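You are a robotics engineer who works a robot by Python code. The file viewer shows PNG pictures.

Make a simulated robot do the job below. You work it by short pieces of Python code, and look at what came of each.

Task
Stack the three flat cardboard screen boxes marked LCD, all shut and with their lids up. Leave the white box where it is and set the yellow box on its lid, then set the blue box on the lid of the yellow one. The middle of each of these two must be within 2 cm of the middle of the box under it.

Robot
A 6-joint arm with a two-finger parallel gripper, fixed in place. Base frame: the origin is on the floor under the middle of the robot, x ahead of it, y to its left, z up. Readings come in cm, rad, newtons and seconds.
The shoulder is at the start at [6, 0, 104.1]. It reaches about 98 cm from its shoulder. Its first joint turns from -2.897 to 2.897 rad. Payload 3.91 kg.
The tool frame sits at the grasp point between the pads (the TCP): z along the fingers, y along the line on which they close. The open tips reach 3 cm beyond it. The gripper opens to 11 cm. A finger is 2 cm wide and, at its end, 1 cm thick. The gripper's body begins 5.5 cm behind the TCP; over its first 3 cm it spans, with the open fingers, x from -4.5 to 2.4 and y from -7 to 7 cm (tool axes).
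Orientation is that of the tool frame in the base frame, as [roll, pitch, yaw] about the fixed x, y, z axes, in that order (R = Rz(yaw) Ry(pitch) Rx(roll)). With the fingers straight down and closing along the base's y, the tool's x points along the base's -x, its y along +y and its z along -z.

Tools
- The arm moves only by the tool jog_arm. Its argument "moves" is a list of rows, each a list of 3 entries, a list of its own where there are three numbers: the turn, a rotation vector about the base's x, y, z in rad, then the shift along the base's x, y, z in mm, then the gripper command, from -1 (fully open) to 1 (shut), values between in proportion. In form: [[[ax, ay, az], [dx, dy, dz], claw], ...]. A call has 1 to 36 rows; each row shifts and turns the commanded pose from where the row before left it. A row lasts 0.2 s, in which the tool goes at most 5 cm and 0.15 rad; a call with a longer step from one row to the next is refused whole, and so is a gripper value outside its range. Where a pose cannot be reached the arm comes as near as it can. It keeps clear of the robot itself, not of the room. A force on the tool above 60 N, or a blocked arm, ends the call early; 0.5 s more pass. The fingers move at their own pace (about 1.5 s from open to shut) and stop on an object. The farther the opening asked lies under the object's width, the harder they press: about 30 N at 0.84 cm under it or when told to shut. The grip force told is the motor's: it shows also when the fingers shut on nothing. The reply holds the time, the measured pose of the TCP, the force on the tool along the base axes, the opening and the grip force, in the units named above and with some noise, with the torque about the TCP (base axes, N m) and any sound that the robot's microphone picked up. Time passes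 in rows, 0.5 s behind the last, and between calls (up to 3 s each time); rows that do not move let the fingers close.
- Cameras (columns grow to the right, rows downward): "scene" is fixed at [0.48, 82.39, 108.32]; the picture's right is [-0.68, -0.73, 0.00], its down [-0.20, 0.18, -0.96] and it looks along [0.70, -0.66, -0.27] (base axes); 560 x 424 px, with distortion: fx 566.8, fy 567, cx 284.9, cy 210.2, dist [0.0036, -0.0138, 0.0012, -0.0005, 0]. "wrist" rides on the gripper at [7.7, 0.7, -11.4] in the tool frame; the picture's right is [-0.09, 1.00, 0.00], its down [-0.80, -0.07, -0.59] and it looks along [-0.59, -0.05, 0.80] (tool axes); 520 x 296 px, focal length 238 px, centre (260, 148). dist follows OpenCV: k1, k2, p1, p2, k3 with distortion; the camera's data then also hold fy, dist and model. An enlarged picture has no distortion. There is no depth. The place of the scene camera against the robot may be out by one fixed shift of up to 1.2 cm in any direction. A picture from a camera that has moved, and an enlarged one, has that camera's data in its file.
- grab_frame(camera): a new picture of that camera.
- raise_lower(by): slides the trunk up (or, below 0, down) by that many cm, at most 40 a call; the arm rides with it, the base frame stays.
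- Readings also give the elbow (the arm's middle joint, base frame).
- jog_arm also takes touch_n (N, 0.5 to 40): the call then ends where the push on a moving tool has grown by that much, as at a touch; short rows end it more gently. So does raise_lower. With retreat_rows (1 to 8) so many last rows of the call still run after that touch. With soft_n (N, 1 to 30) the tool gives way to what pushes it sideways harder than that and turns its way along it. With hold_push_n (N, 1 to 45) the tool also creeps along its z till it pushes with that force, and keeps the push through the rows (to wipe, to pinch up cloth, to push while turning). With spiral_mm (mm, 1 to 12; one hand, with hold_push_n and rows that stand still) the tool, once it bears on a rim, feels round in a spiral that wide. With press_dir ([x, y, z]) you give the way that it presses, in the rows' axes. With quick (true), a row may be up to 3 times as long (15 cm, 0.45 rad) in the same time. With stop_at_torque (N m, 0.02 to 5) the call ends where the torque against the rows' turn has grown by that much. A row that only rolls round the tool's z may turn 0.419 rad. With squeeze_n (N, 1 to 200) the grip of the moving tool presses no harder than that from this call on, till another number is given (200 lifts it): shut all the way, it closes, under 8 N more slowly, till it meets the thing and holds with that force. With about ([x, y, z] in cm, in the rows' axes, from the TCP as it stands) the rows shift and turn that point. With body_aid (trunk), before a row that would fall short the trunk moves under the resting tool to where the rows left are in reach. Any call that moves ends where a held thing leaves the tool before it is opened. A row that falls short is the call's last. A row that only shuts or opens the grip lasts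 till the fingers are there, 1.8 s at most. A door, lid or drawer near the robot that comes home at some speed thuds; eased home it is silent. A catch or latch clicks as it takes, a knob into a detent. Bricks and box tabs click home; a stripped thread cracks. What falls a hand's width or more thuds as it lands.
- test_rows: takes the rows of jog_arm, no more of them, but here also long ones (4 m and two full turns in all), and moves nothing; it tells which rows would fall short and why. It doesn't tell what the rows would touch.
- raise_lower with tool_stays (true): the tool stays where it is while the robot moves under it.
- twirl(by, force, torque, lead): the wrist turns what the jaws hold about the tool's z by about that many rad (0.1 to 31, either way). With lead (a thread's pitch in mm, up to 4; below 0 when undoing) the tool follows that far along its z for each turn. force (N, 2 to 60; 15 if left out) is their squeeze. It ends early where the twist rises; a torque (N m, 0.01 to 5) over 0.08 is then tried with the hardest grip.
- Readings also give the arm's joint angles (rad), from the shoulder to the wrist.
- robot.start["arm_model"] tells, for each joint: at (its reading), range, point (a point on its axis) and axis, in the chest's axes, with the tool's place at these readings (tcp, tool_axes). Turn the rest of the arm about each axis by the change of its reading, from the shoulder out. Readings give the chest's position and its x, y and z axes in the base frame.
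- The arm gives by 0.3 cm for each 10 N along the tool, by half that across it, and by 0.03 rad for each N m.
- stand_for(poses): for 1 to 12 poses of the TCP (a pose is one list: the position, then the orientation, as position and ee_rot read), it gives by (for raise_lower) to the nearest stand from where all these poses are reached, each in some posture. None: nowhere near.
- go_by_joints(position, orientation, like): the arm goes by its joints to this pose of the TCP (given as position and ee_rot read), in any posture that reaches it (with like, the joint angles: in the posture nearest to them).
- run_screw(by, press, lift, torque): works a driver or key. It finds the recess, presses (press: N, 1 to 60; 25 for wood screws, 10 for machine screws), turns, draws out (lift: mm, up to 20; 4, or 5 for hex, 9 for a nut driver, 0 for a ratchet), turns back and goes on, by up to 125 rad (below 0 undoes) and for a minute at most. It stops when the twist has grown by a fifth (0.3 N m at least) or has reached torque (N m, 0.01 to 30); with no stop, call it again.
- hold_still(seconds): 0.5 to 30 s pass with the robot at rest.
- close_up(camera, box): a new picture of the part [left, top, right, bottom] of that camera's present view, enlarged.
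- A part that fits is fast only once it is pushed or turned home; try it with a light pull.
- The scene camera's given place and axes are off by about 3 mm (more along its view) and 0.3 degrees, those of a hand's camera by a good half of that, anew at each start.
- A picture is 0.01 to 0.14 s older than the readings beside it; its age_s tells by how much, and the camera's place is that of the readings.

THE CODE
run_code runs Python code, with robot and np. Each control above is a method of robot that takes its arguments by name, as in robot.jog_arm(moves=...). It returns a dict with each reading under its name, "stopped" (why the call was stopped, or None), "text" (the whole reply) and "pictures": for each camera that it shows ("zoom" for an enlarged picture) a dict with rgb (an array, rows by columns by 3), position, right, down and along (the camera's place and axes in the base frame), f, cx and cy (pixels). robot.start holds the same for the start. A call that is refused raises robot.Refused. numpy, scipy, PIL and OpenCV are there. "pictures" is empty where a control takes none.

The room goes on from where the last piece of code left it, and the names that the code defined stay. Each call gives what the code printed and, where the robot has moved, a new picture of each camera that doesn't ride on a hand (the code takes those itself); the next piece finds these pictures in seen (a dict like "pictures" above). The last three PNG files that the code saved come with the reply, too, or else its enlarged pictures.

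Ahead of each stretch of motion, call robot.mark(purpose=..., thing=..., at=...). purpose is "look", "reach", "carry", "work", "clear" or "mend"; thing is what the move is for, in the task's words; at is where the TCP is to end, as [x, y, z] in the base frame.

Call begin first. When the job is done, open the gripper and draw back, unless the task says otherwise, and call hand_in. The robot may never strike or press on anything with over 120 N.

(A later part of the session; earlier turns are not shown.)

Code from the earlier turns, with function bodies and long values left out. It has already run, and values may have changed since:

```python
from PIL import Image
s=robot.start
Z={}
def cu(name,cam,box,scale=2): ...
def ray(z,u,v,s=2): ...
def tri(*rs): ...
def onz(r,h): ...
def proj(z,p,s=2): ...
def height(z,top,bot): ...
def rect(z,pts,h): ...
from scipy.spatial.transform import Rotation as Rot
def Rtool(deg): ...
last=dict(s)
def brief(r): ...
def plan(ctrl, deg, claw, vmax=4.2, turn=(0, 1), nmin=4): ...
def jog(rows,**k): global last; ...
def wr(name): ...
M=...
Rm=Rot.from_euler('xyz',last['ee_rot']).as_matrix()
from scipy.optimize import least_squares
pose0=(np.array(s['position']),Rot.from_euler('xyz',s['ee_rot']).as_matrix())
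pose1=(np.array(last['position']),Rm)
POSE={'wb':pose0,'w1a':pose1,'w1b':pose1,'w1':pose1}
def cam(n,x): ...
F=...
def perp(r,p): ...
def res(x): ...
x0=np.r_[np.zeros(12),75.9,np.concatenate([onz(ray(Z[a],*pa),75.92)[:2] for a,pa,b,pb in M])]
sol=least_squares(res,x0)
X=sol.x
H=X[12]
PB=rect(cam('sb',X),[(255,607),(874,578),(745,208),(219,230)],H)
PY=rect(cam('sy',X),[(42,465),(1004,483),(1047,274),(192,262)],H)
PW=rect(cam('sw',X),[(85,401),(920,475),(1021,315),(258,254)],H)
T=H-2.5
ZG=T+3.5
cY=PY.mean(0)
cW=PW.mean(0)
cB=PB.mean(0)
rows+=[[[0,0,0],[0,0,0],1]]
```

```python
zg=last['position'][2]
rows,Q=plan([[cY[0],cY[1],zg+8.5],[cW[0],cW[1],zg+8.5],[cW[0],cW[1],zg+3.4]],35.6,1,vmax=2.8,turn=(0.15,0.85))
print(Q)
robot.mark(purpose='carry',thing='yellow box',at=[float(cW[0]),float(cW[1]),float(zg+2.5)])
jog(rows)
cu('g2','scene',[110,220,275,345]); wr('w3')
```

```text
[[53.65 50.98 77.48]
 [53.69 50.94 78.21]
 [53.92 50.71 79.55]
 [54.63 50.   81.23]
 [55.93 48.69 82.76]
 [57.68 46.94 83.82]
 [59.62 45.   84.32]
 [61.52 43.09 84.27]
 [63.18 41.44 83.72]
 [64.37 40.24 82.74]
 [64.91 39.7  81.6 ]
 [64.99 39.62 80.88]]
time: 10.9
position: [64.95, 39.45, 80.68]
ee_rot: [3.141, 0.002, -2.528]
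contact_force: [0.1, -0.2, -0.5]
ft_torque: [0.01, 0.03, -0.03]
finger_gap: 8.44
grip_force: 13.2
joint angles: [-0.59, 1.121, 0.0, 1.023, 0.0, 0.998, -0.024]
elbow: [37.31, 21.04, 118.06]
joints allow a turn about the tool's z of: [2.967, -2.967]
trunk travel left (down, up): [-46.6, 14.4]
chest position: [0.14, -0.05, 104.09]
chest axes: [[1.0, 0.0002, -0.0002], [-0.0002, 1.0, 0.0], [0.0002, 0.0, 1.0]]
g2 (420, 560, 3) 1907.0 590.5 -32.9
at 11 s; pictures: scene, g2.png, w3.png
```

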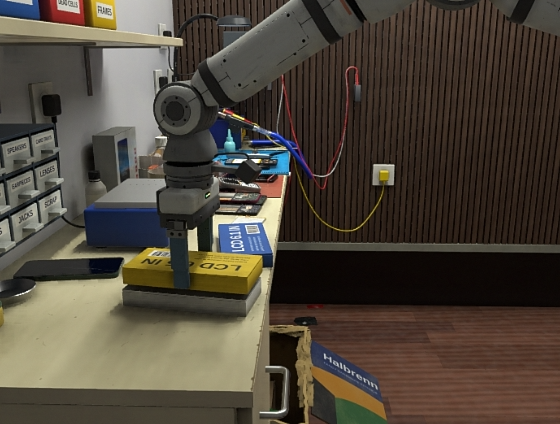

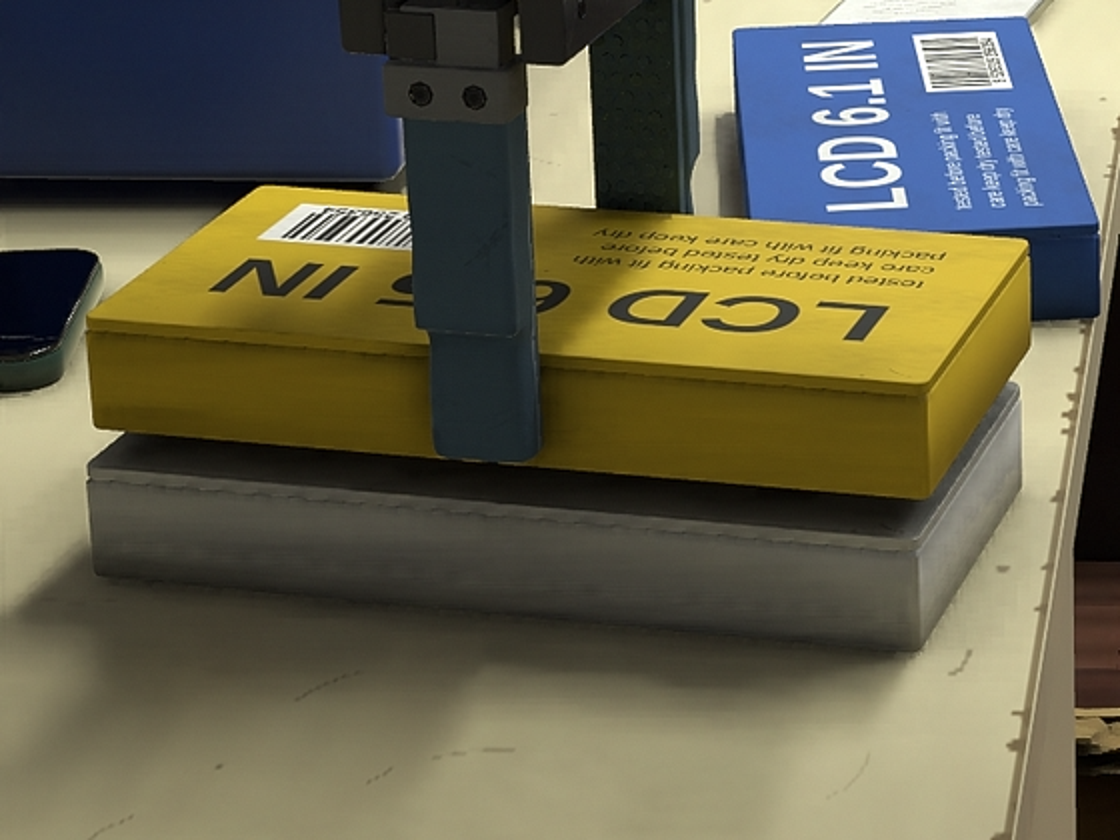

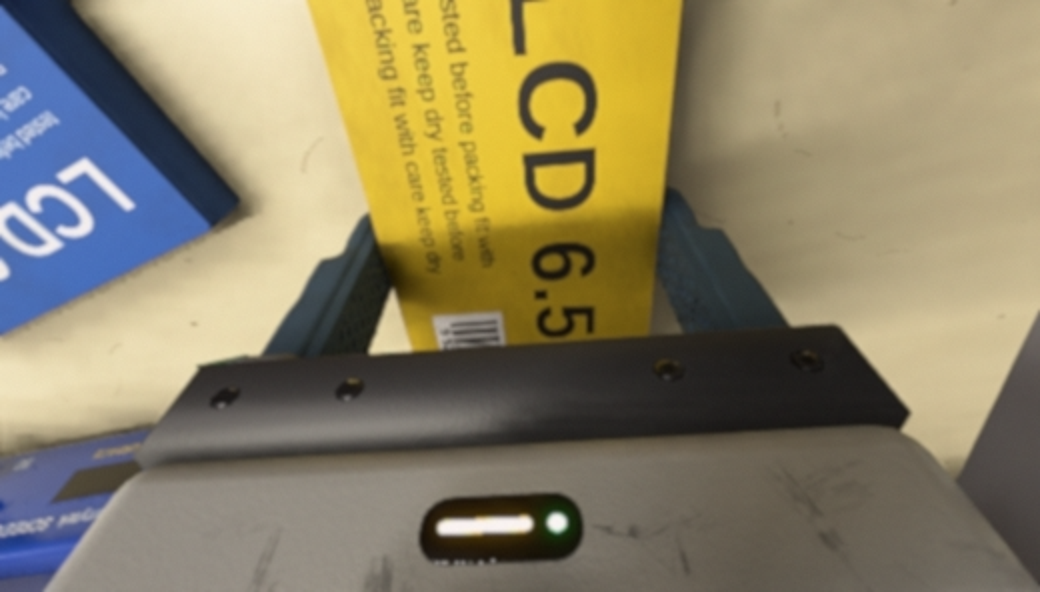

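```python
P=rect(cam('g2',X),[(83,319),(930,383),(1030,238),(257,185)],H+last['position'][2]-zg+0.05)
d=np.clip((cW-P.mean(0))[:2]*10,-3,3); print(d)
rows=[[[0,0,0],[float(d[0]),float(d[1]),-4],1]]+[[[0,0,0],[0,0,-1.5],1]]*5
jog(rows,touch_n=2.5)
cu('g3','scene',[110,220,275,345])
```

```text
[[69.81 48.06 79.61]
 [55.29 37.46 79.61]
 [60.24 30.59 79.61]
 [74.8  41.19 79.61]]
  len 17.98 ang -143.8
  len 8.47 ang -54.2
  len 18.00 ang 36.1
  len 8.49 ang 126.0
  centre [65.03 39.33 79.61]
[-0.47  2.99]
time: 12.6
position: [64.83, 39.83, 79.97]
ee_rot: [3.141, 0.0, -2.528]
contact_force: [-0.5, 0.7, -1.0]
ft_torque: [-0.02, -0.02, 0.02]
finger_gap: 8.44
grip_force: 13.2
joint angles: [-0.595, 1.141, 0.0, 1.002, 0.0, 0.998, -0.021]
elbow: [37.49, 21.16, 117.15]
joints allow a turn about the tool's z of: [2.967, -2.967]
trunk travel left (down, up): [-46.6, 14.4]
chest position: [0.15, -0.04, 104.08]
chest axes: [[1.0, 0.0002, -0.0003], [-0.0002, 1.0, -0.0001], [0.0003, 0.0001, 1.0]]
stopped in row 6: the force on the tool changed by as much as was asked; the commanded pose now lies on the row's line, as far along as the tool got
g3 (420, 560, 3) 1907.0 590.5 -32.9
at 13 s; pictures: scene, g3.png
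```

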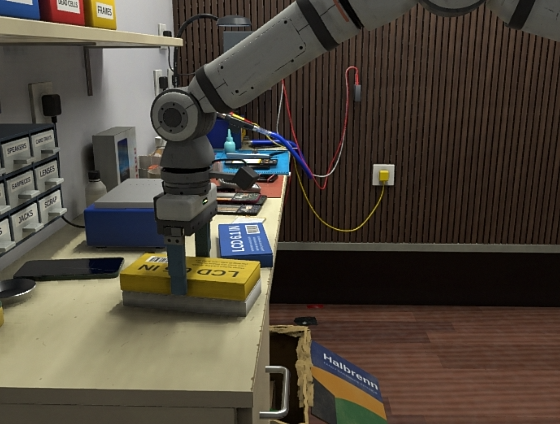

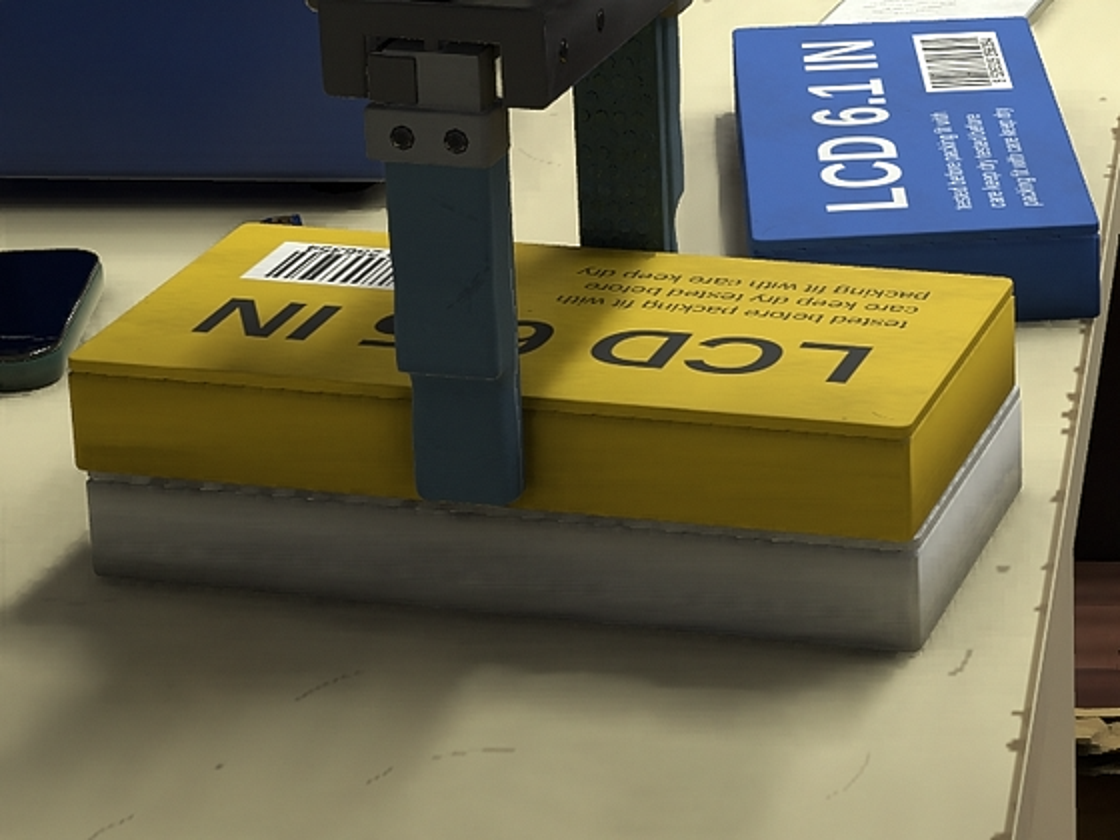

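```python
robot.mark(purpose='clear',thing='yellow box',at=last['position'])
jog([[[0,0,0],[0,0,0],-1]])
assert last['finger_gap']>10.5
p=last['position']
rows,Q=plan([[p[0],p[1],87],[p[0],p[1],89],[cB[0],cB[1],89],[cB[0],cB[1],82.5]],-34.9,-1,vmax=3.5,turn=(0.15,0.95))
print(Q,robot.test_rows(moves=rows)['text'])
robot.mark(purpose='reach',thing='blue box',at=[float(cB[0]),float(cB[1]),float(ZG)])
jog(rows)
POSE['w4']=(np.array(last['position']),Rot.from_euler('xyz',last['ee_rot']).as_matrix())
cu('w4','wrist',[100,0,420,182]);cu('g4','scene',[110,190,310,340])
```

```text
time: 13.3
position: [64.85, 39.83, 79.94]
ee_rot: [3.141, 0.0, -2.528]
contact_force: [0.5, -0.5, 0.1]
mean force: [-0.36, 0.2, -0.51]
ft_torque: [-0.02, -0.03, 0.02]
finger_gap: 11.0
grip_force: 0.0
joint angles: [-0.595, 1.143, 0.0, 0.998, 0.0, 1.0, -0.021]
elbow: [37.49, 21.16, 117.15]
joints allow a turn about the tool's z of: [2.967, -2.967]
trunk travel left (down, up): [-46.6, 14.4]
chest position: [0.14, -0.04, 104.09]
chest axes: [[1.0, 0.0002, -0.0002], [-0.0002, 1.0, -0.0001], [0.0002, 0.0001, 1.0]]
[[64.85 39.83 79.94]
 [64.85 39.83 80.52]
 [64.86 39.81 81.54]
 [64.93 39.71 82.96]
 [65.22 39.24 84.66]
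 [65.98 38.01 86.17]
 [67.12 36.17 87.08]
 [68.43 34.06 87.52]
 [69.8  31.84 87.64]
 [71.17 29.62 87.51]
 [72.49 27.5  87.16]
 [73.7  25.55 86.63]
 [74.74 23.86 85.9 ]
 [75.56 22.54 85.01]
 [76.09 21.69 84.  ]
 [76.31 21.33 83.08]
 [76.35 21.28 82.5 ]] every row is in reach
time: 17.0
position: [76.45, 21.37, 82.62]
ee_rot: [-3.141, -0.005, 2.534]
contact_force: [0.2, -0.2, 0.3]
ft_torque: [0.03, 0.01, -0.01]
finger_gap: 11.0
grip_force: 0.1
joint angles: [-0.295, 1.192, 0.0, 0.817, 0.002, 1.136, 0.902]
elbow: [43.02, 11.21, 115.52]
joints allow a turn about the tool's z of: [2.094, -3.84]
trunk travel left (down, up): [-46.6, 14.4]
chest position: [0.14, -0.05, 104.09]
chest axes: [[1.0, 0.0001, -0.0002], [-0.0001, 1.0, 0.0], [0.0002, 0.0, 1.0]]
w4 (296, 520, 3) 387.6 260.0 240.5
g4 (420, 560, 3) 1587.6 489.6 56.7
at 17 s; pictures: scene, w4.png, g4.png
```

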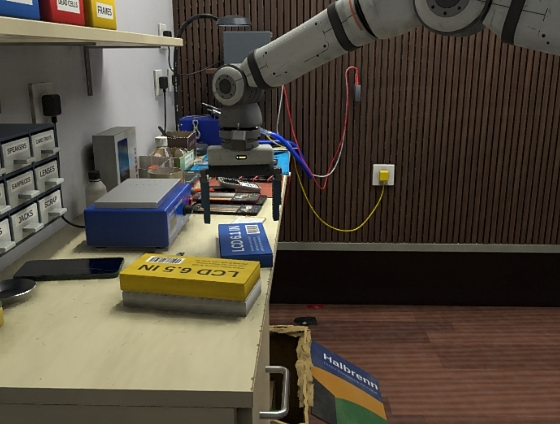

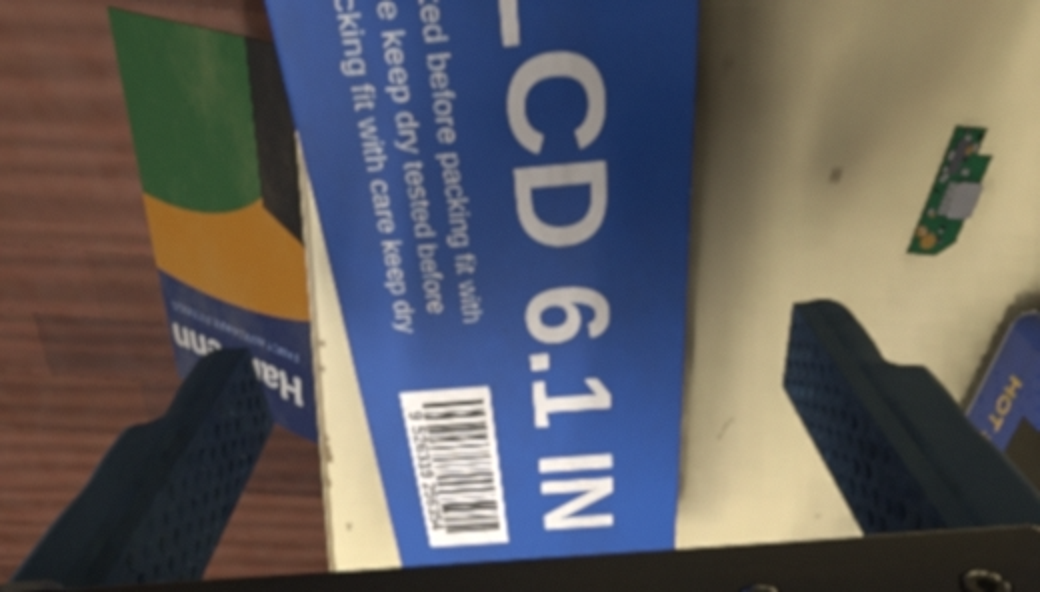

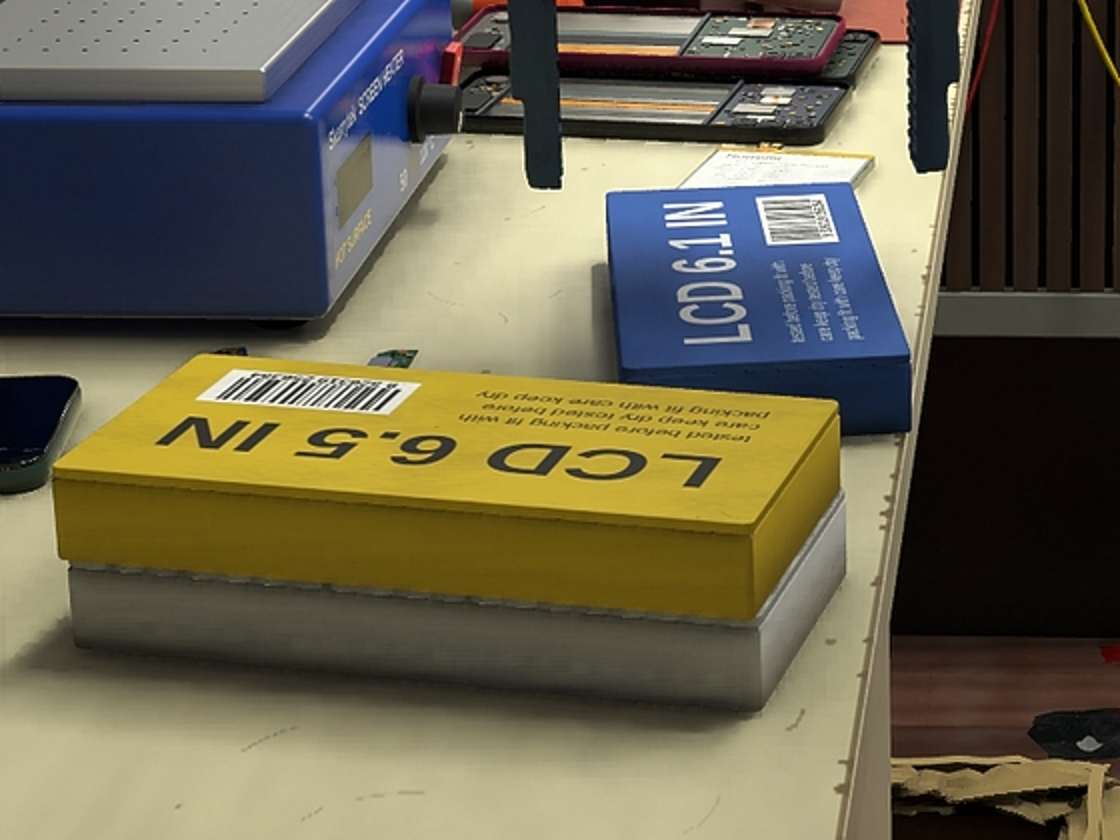

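```python
p4,R4=POSE['w4']
E=np.array([R4.T@(onz(ray(cam('w4',X),*px),H)-p4) for px in[(266,0),(401,566),(698,0),(675,548)]]);print(E)
for pa,pb in[((719,336),(399,392)),((567,343),(489,386)),((541,241),(509,542))]: print(onz(ray(cam('sb',X),*pa),H),onz(ray(cam('w4',X),*pb),H))
PY2=rect(cam('g4',X),[(51,467),(753,524),(839,399),(199,353)],H+2.5);cY2=PY2.mean(0)
assert np.abs(E[:,1]).max()<4.8
rows,Q=plan([[cB[0],cB[1],80],[cB[0],cB[1],ZG]],-34.9,-1,vmax=2.0)
rows+=[[[0,0,0],[0,0,0],1]]
jog(rows,squeeze_n=15)
cu('g5','scene',[170,180,310,285]); wr('w5')
```

```text
[[ 6.7  -4.23  6.29]
 [-8.19 -4.3   6.22]
 [ 5.94  4.13  6.28]
 [-8.21  4.07  6.21]]
[76.35 17.4  76.36] [76.32 17.5  76.36]
[77.66 19.33 76.36] [77.7  19.42 76.36]
[82.06 16.27 76.36] [82.08 16.35 76.36]
[[69.79 48.52 78.86]
 [55.22 38.05 78.86]
 [60.19 31.15 78.86]
 [74.69 41.64 78.86]]
  len 17.93 ang -144.3
  len 8.50 ang -54.3
  len 17.90 ang 35.9
  len 8.44 ang 125.5
  centre [64.97 39.84 78.86]
time: 19.6
position: [76.17, 21.22, 77.38]
ee_rot: [3.14, 0.005, 2.533]
contact_force: [-0.7, -0.6, 1.7]
ft_torque: [-0.01, 0.0, 0.01]
finger_gap: 8.46
grip_force: 13.0
joint angles: [-0.295, 1.257, 0.0, 0.831, -0.003, 1.051, 0.902]
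elbow: [43.57, 11.22, 112.97]
joints allow a turn about the tool's z of: [2.094, -3.84]
trunk travel left (down, up): [-46.6, 14.4]
chest position: [0.14, -0.05, 104.09]
chest axes: [[1.0, 0.0001, -0.0002], [-0.0001, 1.0, 0.0], [0.0002, 0.0, 1.0]]
heard: pop
g5 (420, 560, 3) 2267.2 459.4 120.8
at 20 s; pictures: scene, g5.png, w5.png
```

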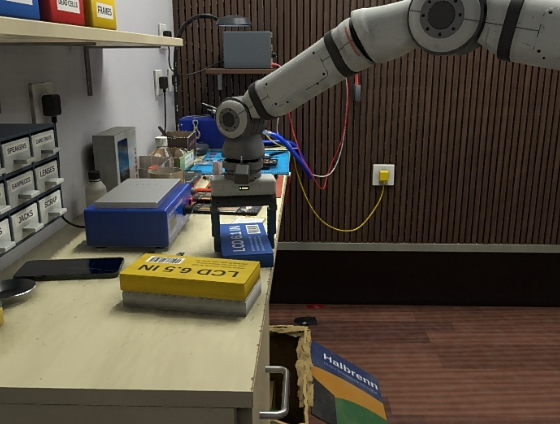

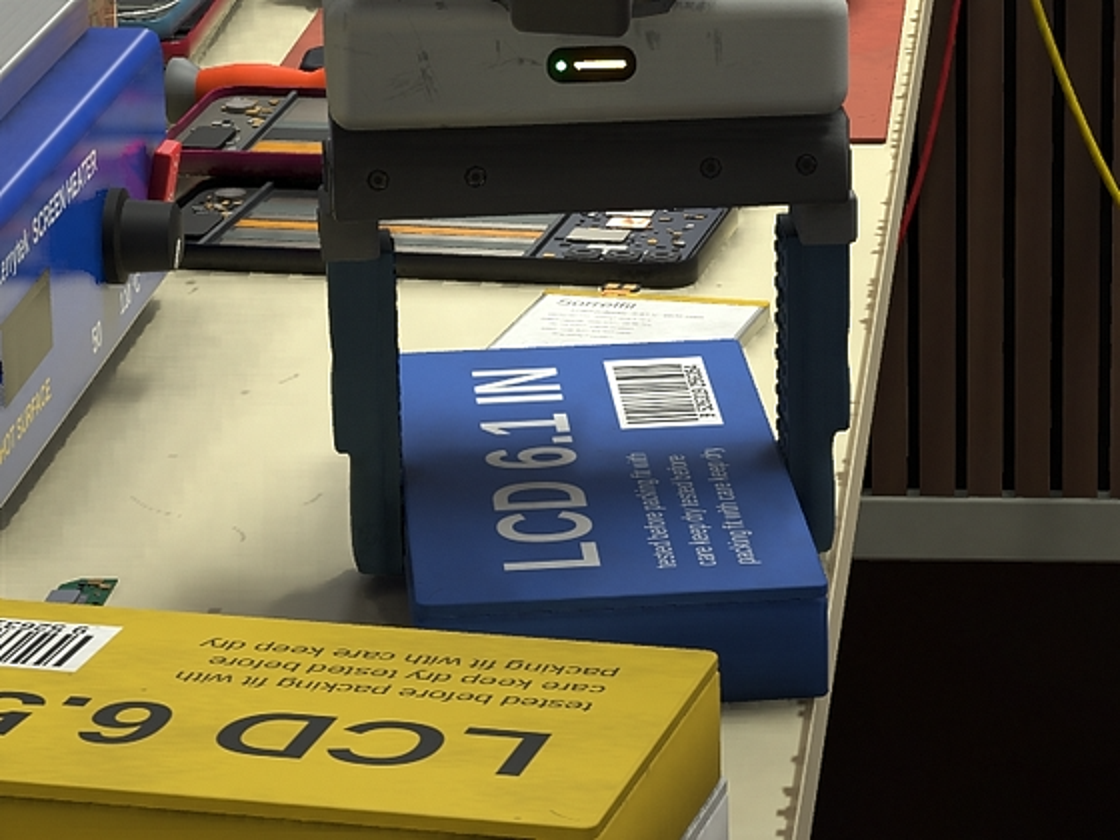

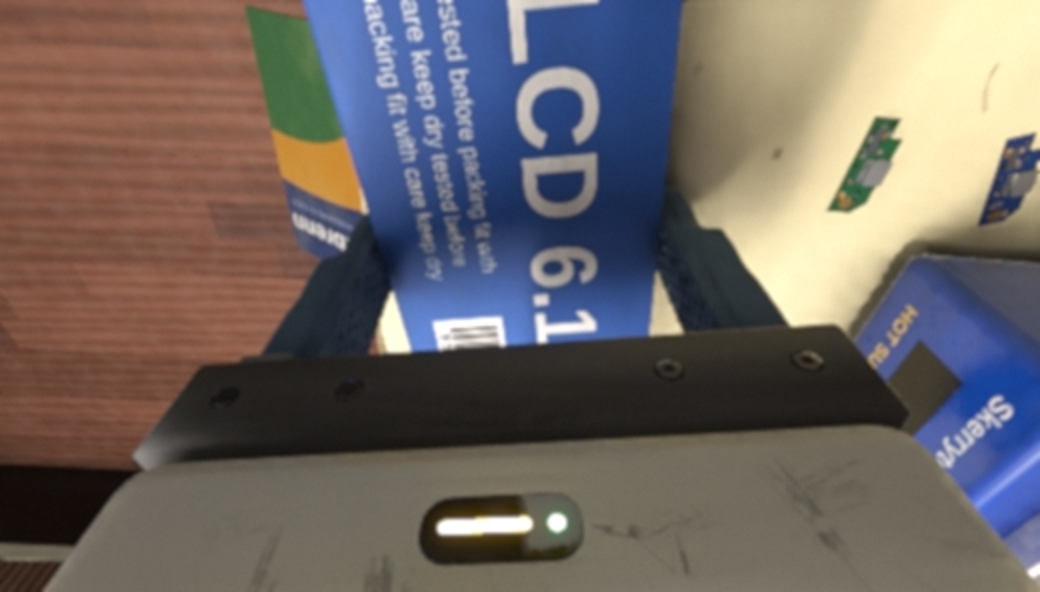

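```python
cu('sb2','scene',[200,205,293,275])
a=Z['sb']['rgb'];b=Z['sb2']['rgb']
Image.fromarray(np.vstack([a[250:400,100:460],b[250:400,100:460]])).resize((1080,900),Image.BICUBIC).save('cmp.png')
n=robot.grab_frame(camera='scene')['pictures']['scene']['rgb']
Image.fromarray(np.clip(np.abs(n.astype(int)-s['pictures']['scene']['rgb'])*3,0,255).astype('uint8')).resize((1120,848)).save('diff.png')
```

```text
sb2 (420, 560, 3) 3402.2 510.1 31.1
at 20 s; pictures: sb2.png, cmp.png, diff.png
```

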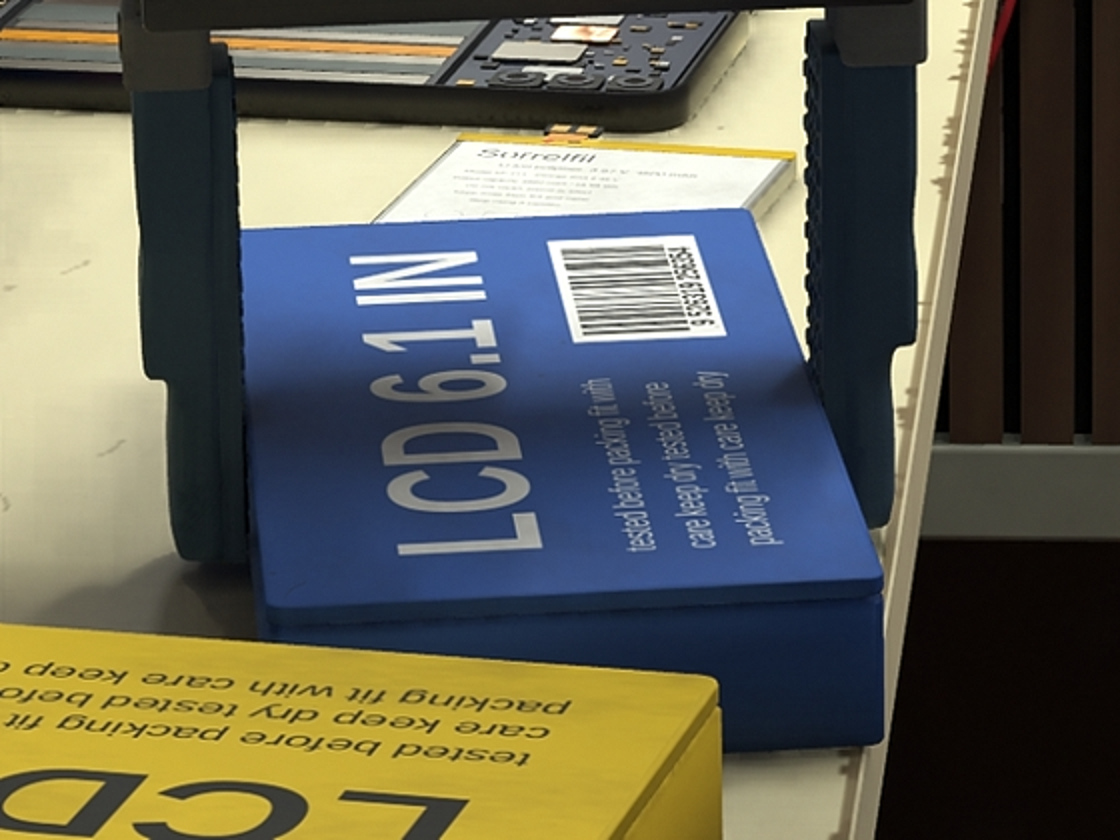

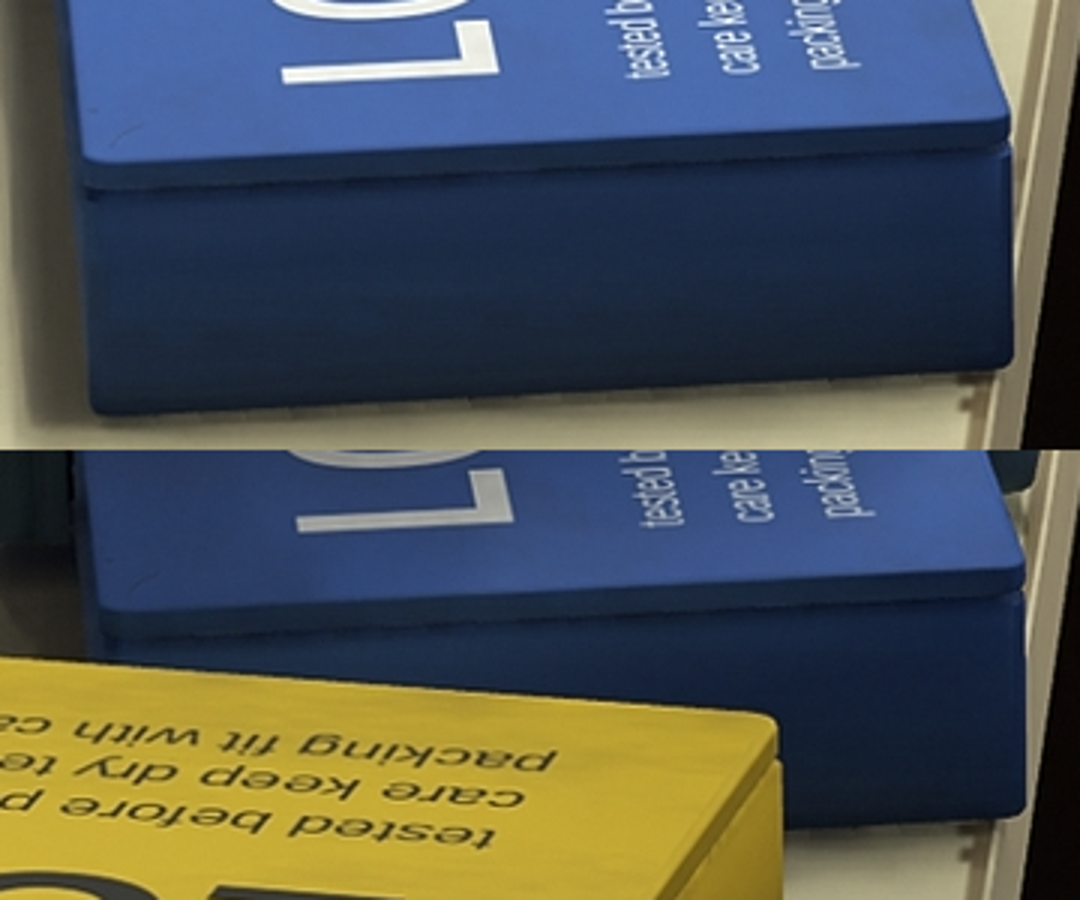

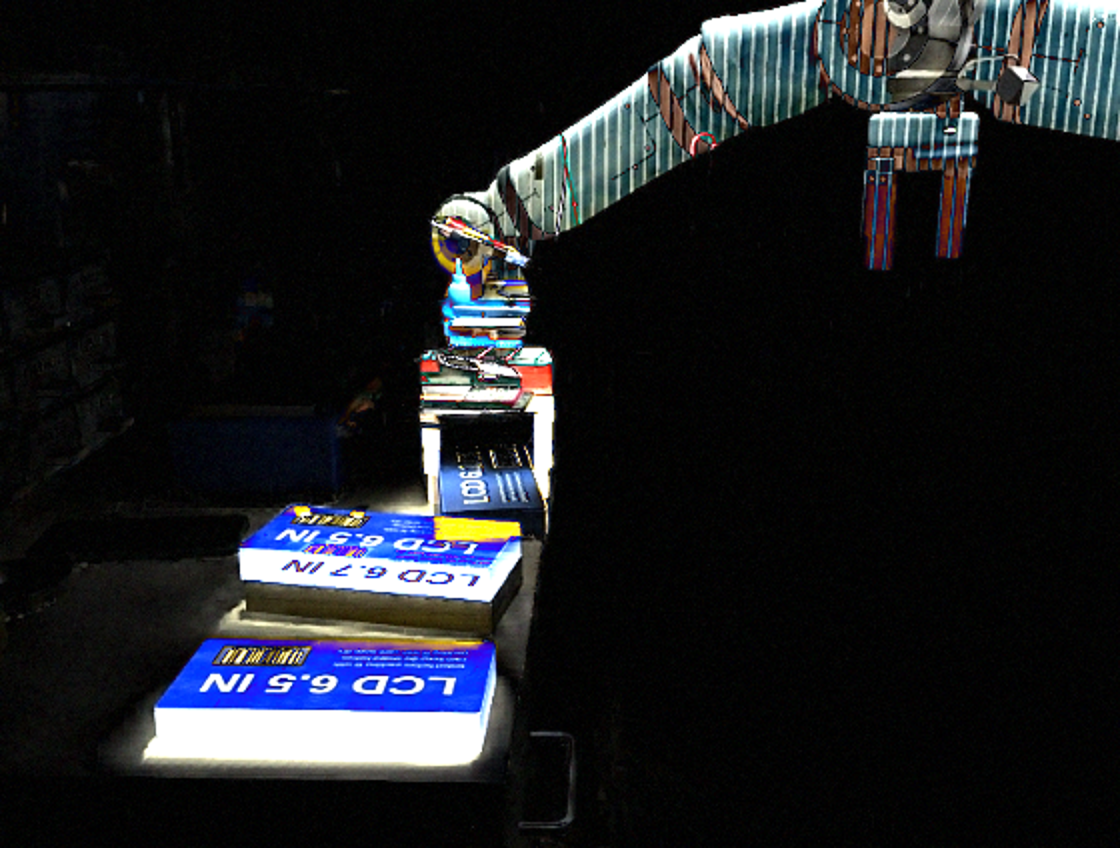

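```python
p=last['position'];zb=p[2]
tg=cY2[:2]-0.1*np.array([np.cos(.62),np.sin(.62)])+[0.03,-0.08]
rows,Q=plan([[p[0],p[1],zb+9],[p[0],p[1],zb+10],[tg[0],tg[1],zb+11],[tg[0],tg[1],zb+6]],35.8,1,vmax=2.8,turn=(0.15,0.92))
print(Q,robot.test_rows(moves=rows)['text'])
robot.mark(purpose='carry',thing='blue box',at=[float(tg[0]),float(tg[1]),float(zb+5)])
jog(rows)
cu('g6','scene',[110,210,275,335]); wr('w6')
```

```text
[[76.17 21.22 77.38]
 [76.17 21.22 77.92]
 [76.17 21.23 78.86]
 [76.14 21.26 80.16]
 [76.04 21.44 81.79]
 [75.68 22.02 83.59]
 [74.88 23.33 85.1 ]
 [73.77 25.17 86.04]
 [72.51 27.23 86.54]
 [71.22 29.35 86.77]
 [69.94 31.45 86.79]
 [68.72 33.46 86.65]
 [67.6  35.3  86.37]
 [66.62 36.92 85.94]
 [65.82 38.23 85.37]
 [65.25 39.16 84.66]
 [64.97 39.62 83.91]
 [64.92 39.7  83.38]] every row is in reach
time: 23.5
position: [65.16, 39.74, 83.45]
ee_rot: [-3.141, -0.004, -2.517]
contact_force: [0.0, -0.4, -0.9]
ft_torque: [-0.01, 0.0, 0.0]
finger_gap: 8.46
grip_force: 13.3
joint angles: [-0.592, 1.098, 0.0, 0.99, -0.002, 1.056, -0.033]
elbow: [36.85, 21.18, 119.03]
joints allow a turn about the tool's z of: [2.967, -2.967]
trunk travel left (down, up): [-46.6, 14.4]
chest position: [0.14, -0.04, 104.09]
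chest axes: [[1.0, 0.0001, -0.0002], [-0.0001, 1.0, -0.0001], [0.0002, 0.0001, 1.0]]
g6 (420, 560, 3) 1905.8 590.4 0.7
at 23 s; pictures: scene, g6.png, w6.png
```

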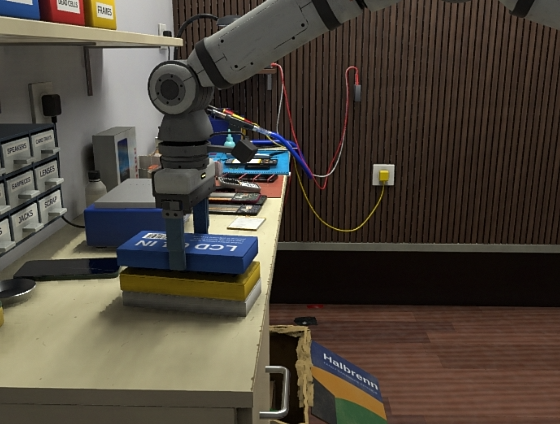

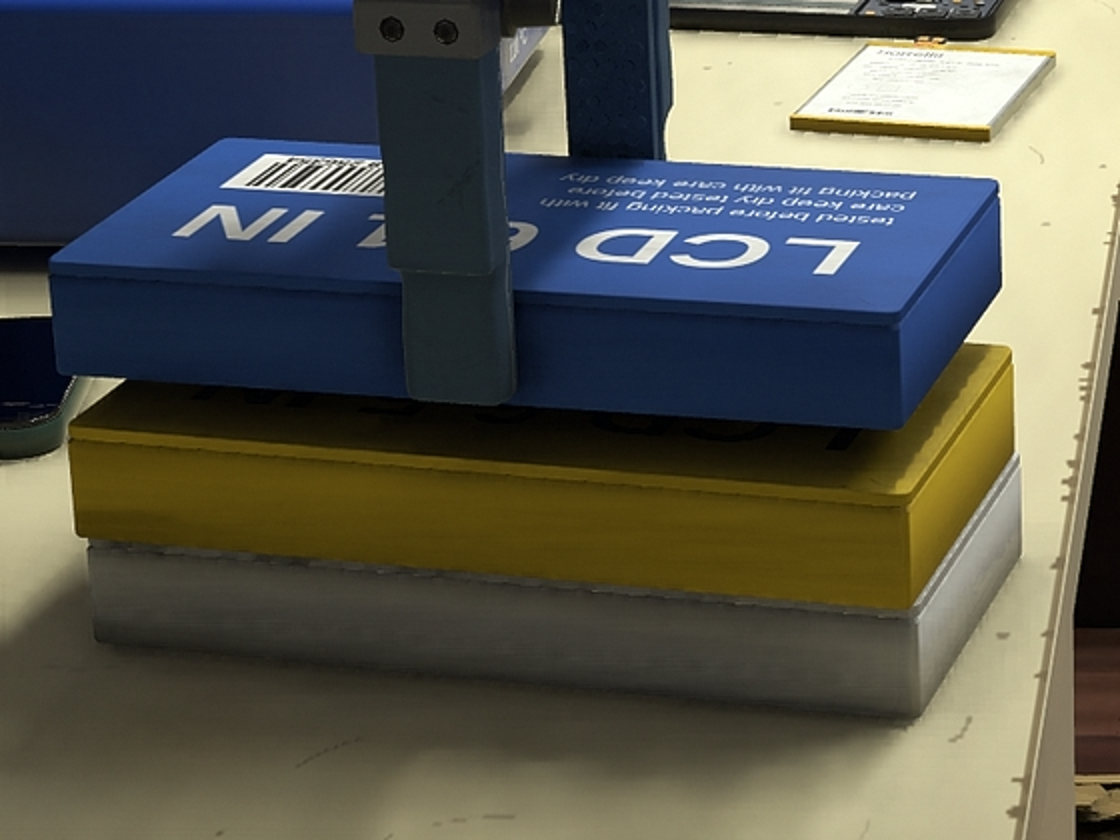

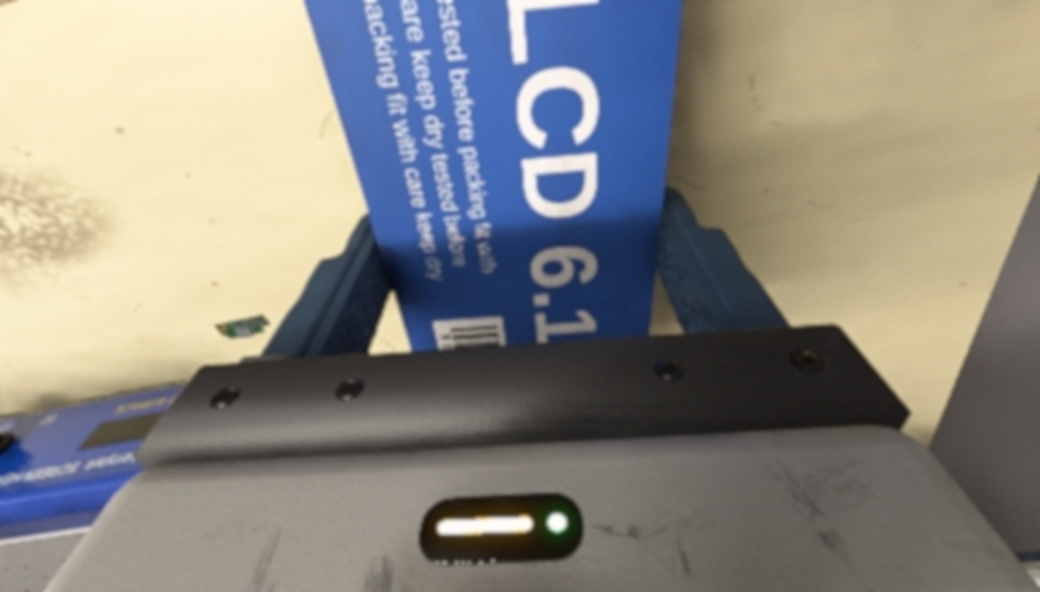

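```python
P=rect(cam('g6',X),[(47,262),(901,313),(1000,179),(221,138)],H+last['position'][2]-zb+0.05)
d=np.clip((cY2-P.mean(0))[:2]*10*0.5,-2,2); print(d)
rows=[[[0,0,0],[float(d[0]),float(d[1]),-5],1],[[0,0,0],[0,0,-3],1]]+[[[0,0,0],[0,0,-1.5],1]]*6
jog(rows,touch_n=2.5)
cu('g7','scene',[110,210,275,335])
```

```text
[[69.72 48.67 82.48]
 [55.64 37.84 82.48]
 [60.72 31.   82.48]
 [74.79 41.9  82.48]]
  len 17.77 ang -142.4
  len 8.52 ang -53.4
  len 17.80 ang 37.8
  len 8.46 ang 126.8
  centre [65.22 39.85 82.48]
[-1.22 -0.06]
time: 25.2
position: [65.06, 39.8, 82.26]
ee_rot: [-3.141, -0.002, -2.517]
contact_force: [0.1, 0.9, 0.0]
ft_torque: [0.03, -0.03, 0.0]
finger_gap: 8.46
grip_force: 13.8
joint angles: [-0.592, 1.108, 0.0, 1.0, -0.002, 1.035, -0.031]
elbow: [36.75, 21.31, 118.85]
joints allow a turn about the tool's z of: [2.967, -2.967]
trunk travel left (down, up): [-46.6, 14.4]
chest position: [0.15, -0.04, 104.08]
chest axes: [[1.0, 0.0, -0.0003], [0.0, 1.0, -0.0001], [0.0003, 0.0001, 1.0]]
heard: pop
stopped in row 6: the force on the tool changed by as much as was asked; the commanded pose now lies on the row's line, as far along as the tool got
g7 (420, 560, 3) 1905.8 590.4 0.7
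at 25 s; pictures: scene, g7.png
```

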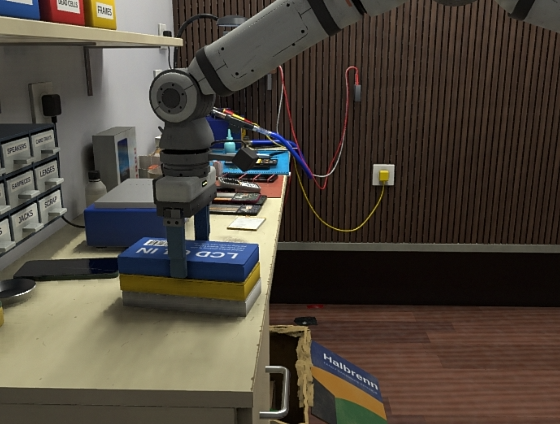

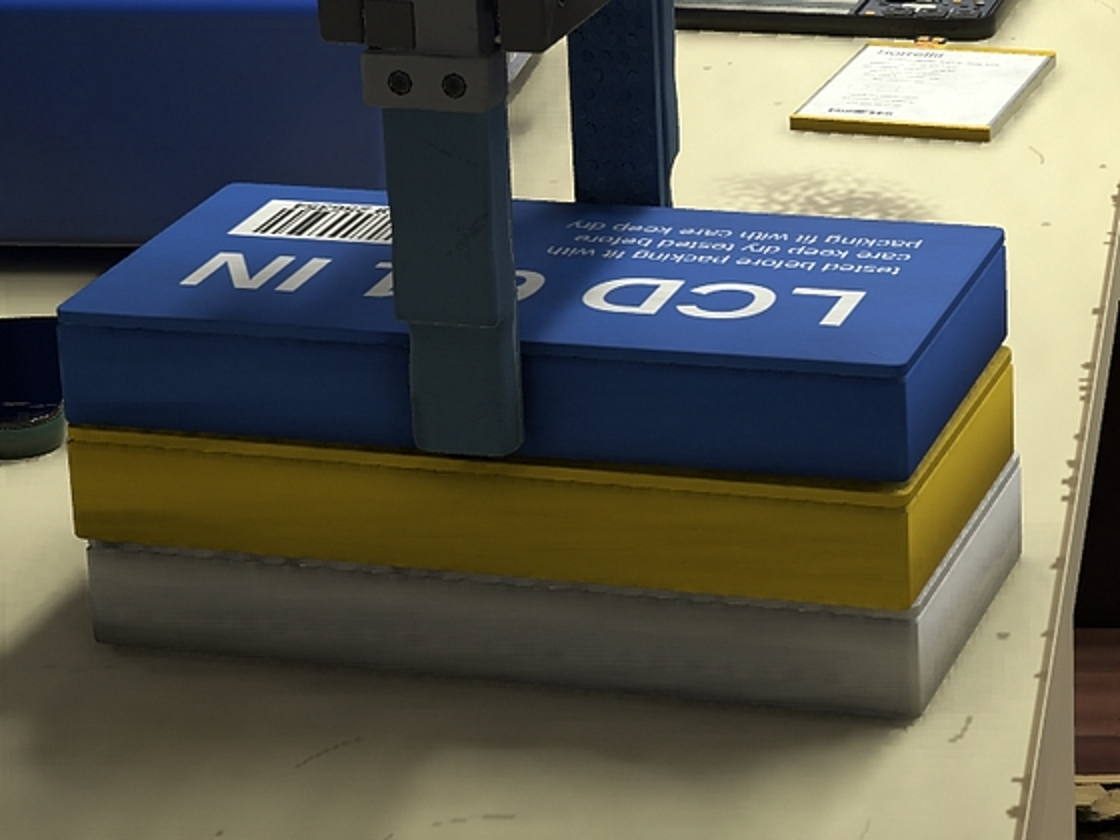

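```python
p=last['position']; end=[58,30,94]
robot.mark(purpose='clear',thing='blue box',at=end)
rows,Q=plan([[p[0],p[1],89],[p[0],p[1],92],end],None,-1,vmax=3.2)
rows=[[[0,0,0],[0,0,0],-1]]+rows
print(robot.test_rows(moves=rows)['text'])
jog(rows)
POSE['w8']=(np.array(last['position']),Rot.from_euler('xyz',last['ee_rot']).as_matrix())
cu('g8','scene',[110,210,275,335]); cu('w8','wrist',[130,10,430,181]); cu('g9','scene',[190,240,283,320])
```

```text
every row is in reach
time: 28.0
position: [58.03, 29.8, 94.02]
ee_rot: [-3.139, 0.0, -2.516]
contact_force: [1.0, -0.4, 0.5]
ft_torque: [0.0, -0.01, -0.02]
finger_gap: 10.99
grip_force: 0.0
joint angles: [-0.52, 0.668, 0.0, 1.529, -0.002, 0.944, -0.105]
elbow: [30.13, 13.83, 132.86]
joints allow a turn about the tool's z of: [2.967, -2.793]
trunk travel left (down, up): [-46.6, 14.4]
chest position: [0.12, -0.06, 104.09]
chest axes: [[1.0, 0.0, 0.0], [0.0, 1.0, 0.0001], [0.0, -0.0001, 1.0]]
heard: snap, snap
g8 (420, 560, 3) 1905.8 590.4 0.7
w8 (296, 520, 3) 412.9 225.4 238.9
g9 (420, 560, 3) 2979.9 534.1 -156.5
at 28 s; pictures: scene, g8.png, w8.png, g9.png
```

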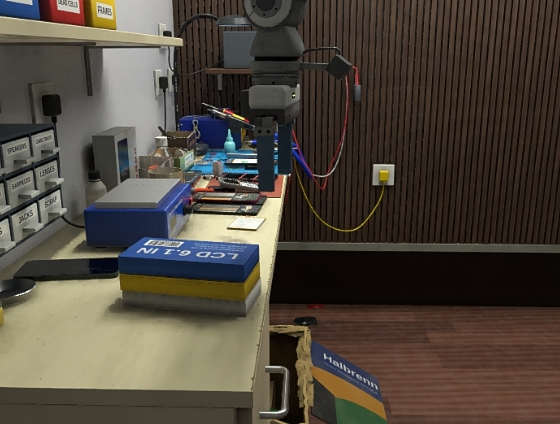

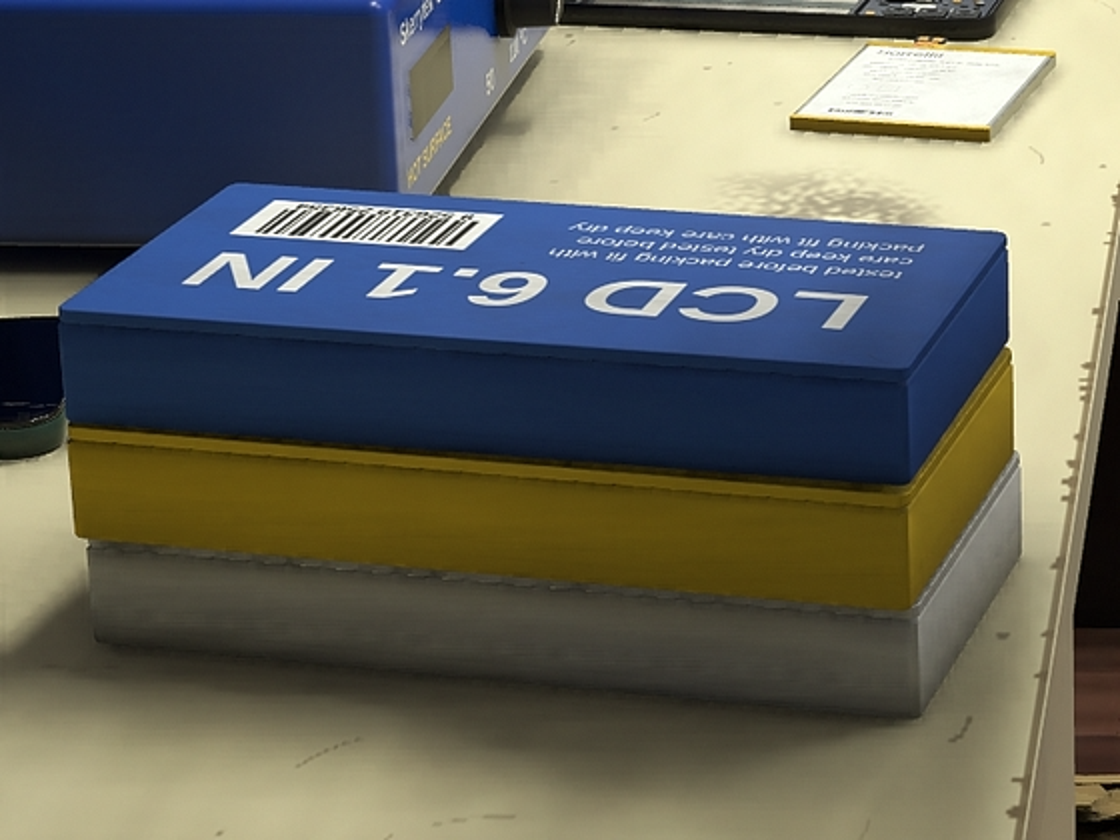

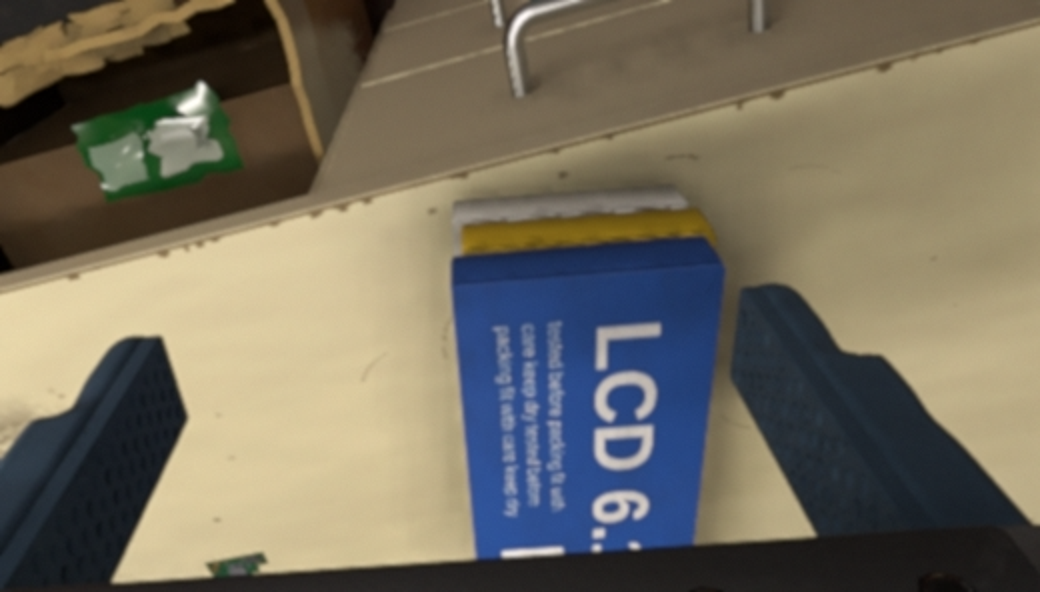

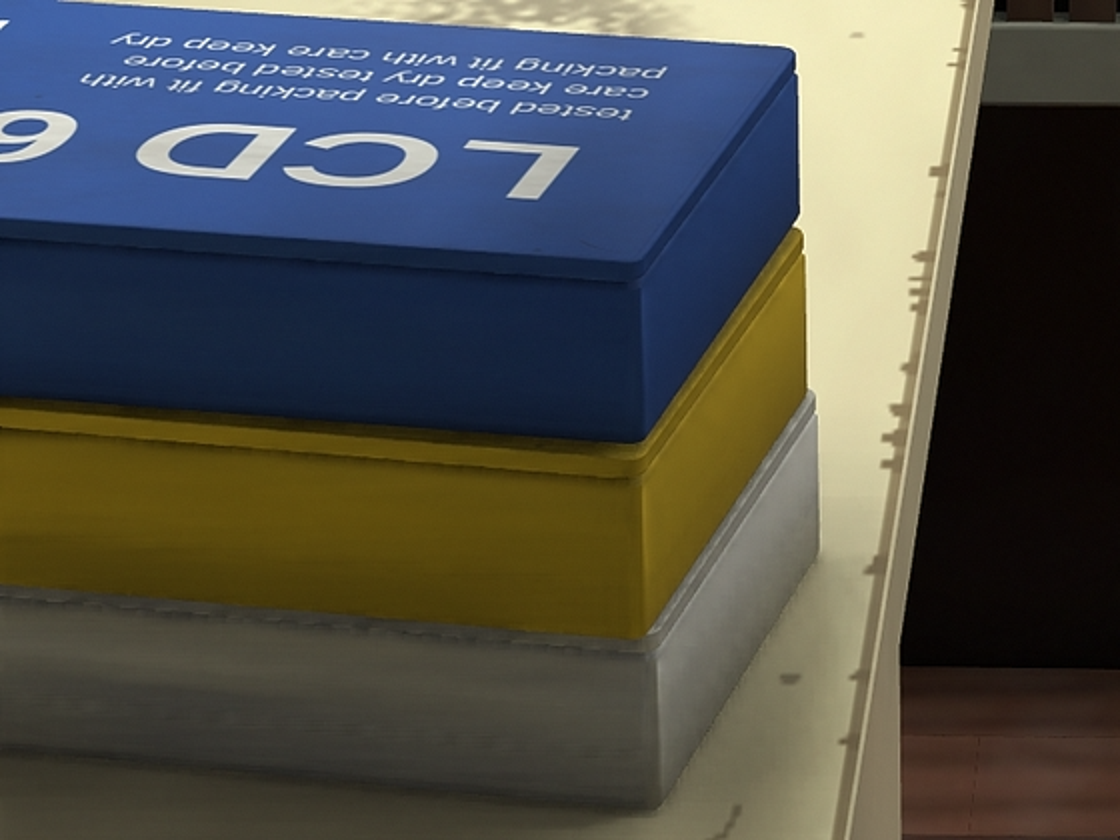

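```python
P=rect(cam('g8',X),[(58,310),(908,369),(1008,231),(231,182)],H+5)
print('blue-yellow',np.linalg.norm((P.mean(0)-cY2)[:2]),'yellow-white',np.linalg.norm((cY2-cW)[:2]))
print('white corner now',onz(ray(cam('g8',X),921,719),T),'before',onz(ray(cam('sw',X),921,586),T))
print('yellow corner now',onz(ray(cam('g8',X),910,494),H+2.5),'before',PY2[1])
n=robot.grab_frame(camera='scene')['pictures']['scene']['rgb']
Image.fromarray(np.clip(np.abs(n.astype(int)-s['pictures']['scene']['rgb'])*3,0,255).astype('uint8')).resize((1120,848)).save('diff.png')
```

```text
[[69.85 48.46 81.36]
 [55.47 37.83 81.36]
 [60.46 31.01 81.36]
 [74.91 41.67 81.36]]
  len 17.89 ang -143.5
  len 8.45 ang -53.8
  len 17.96 ang 36.4
  len 8.48 ang 126.7
  centre [65.17 39.74 81.36]
blue-yellow 0.2225915772317554 yellow-white 0.21673881451777438
white corner now [55.37 37.75 73.86] before [55.33 37.77 73.86]
yellow corner now [55.22 38.04 78.86] before [55.22 38.05 78.86]
at 28 s; pictures: diff.png
```

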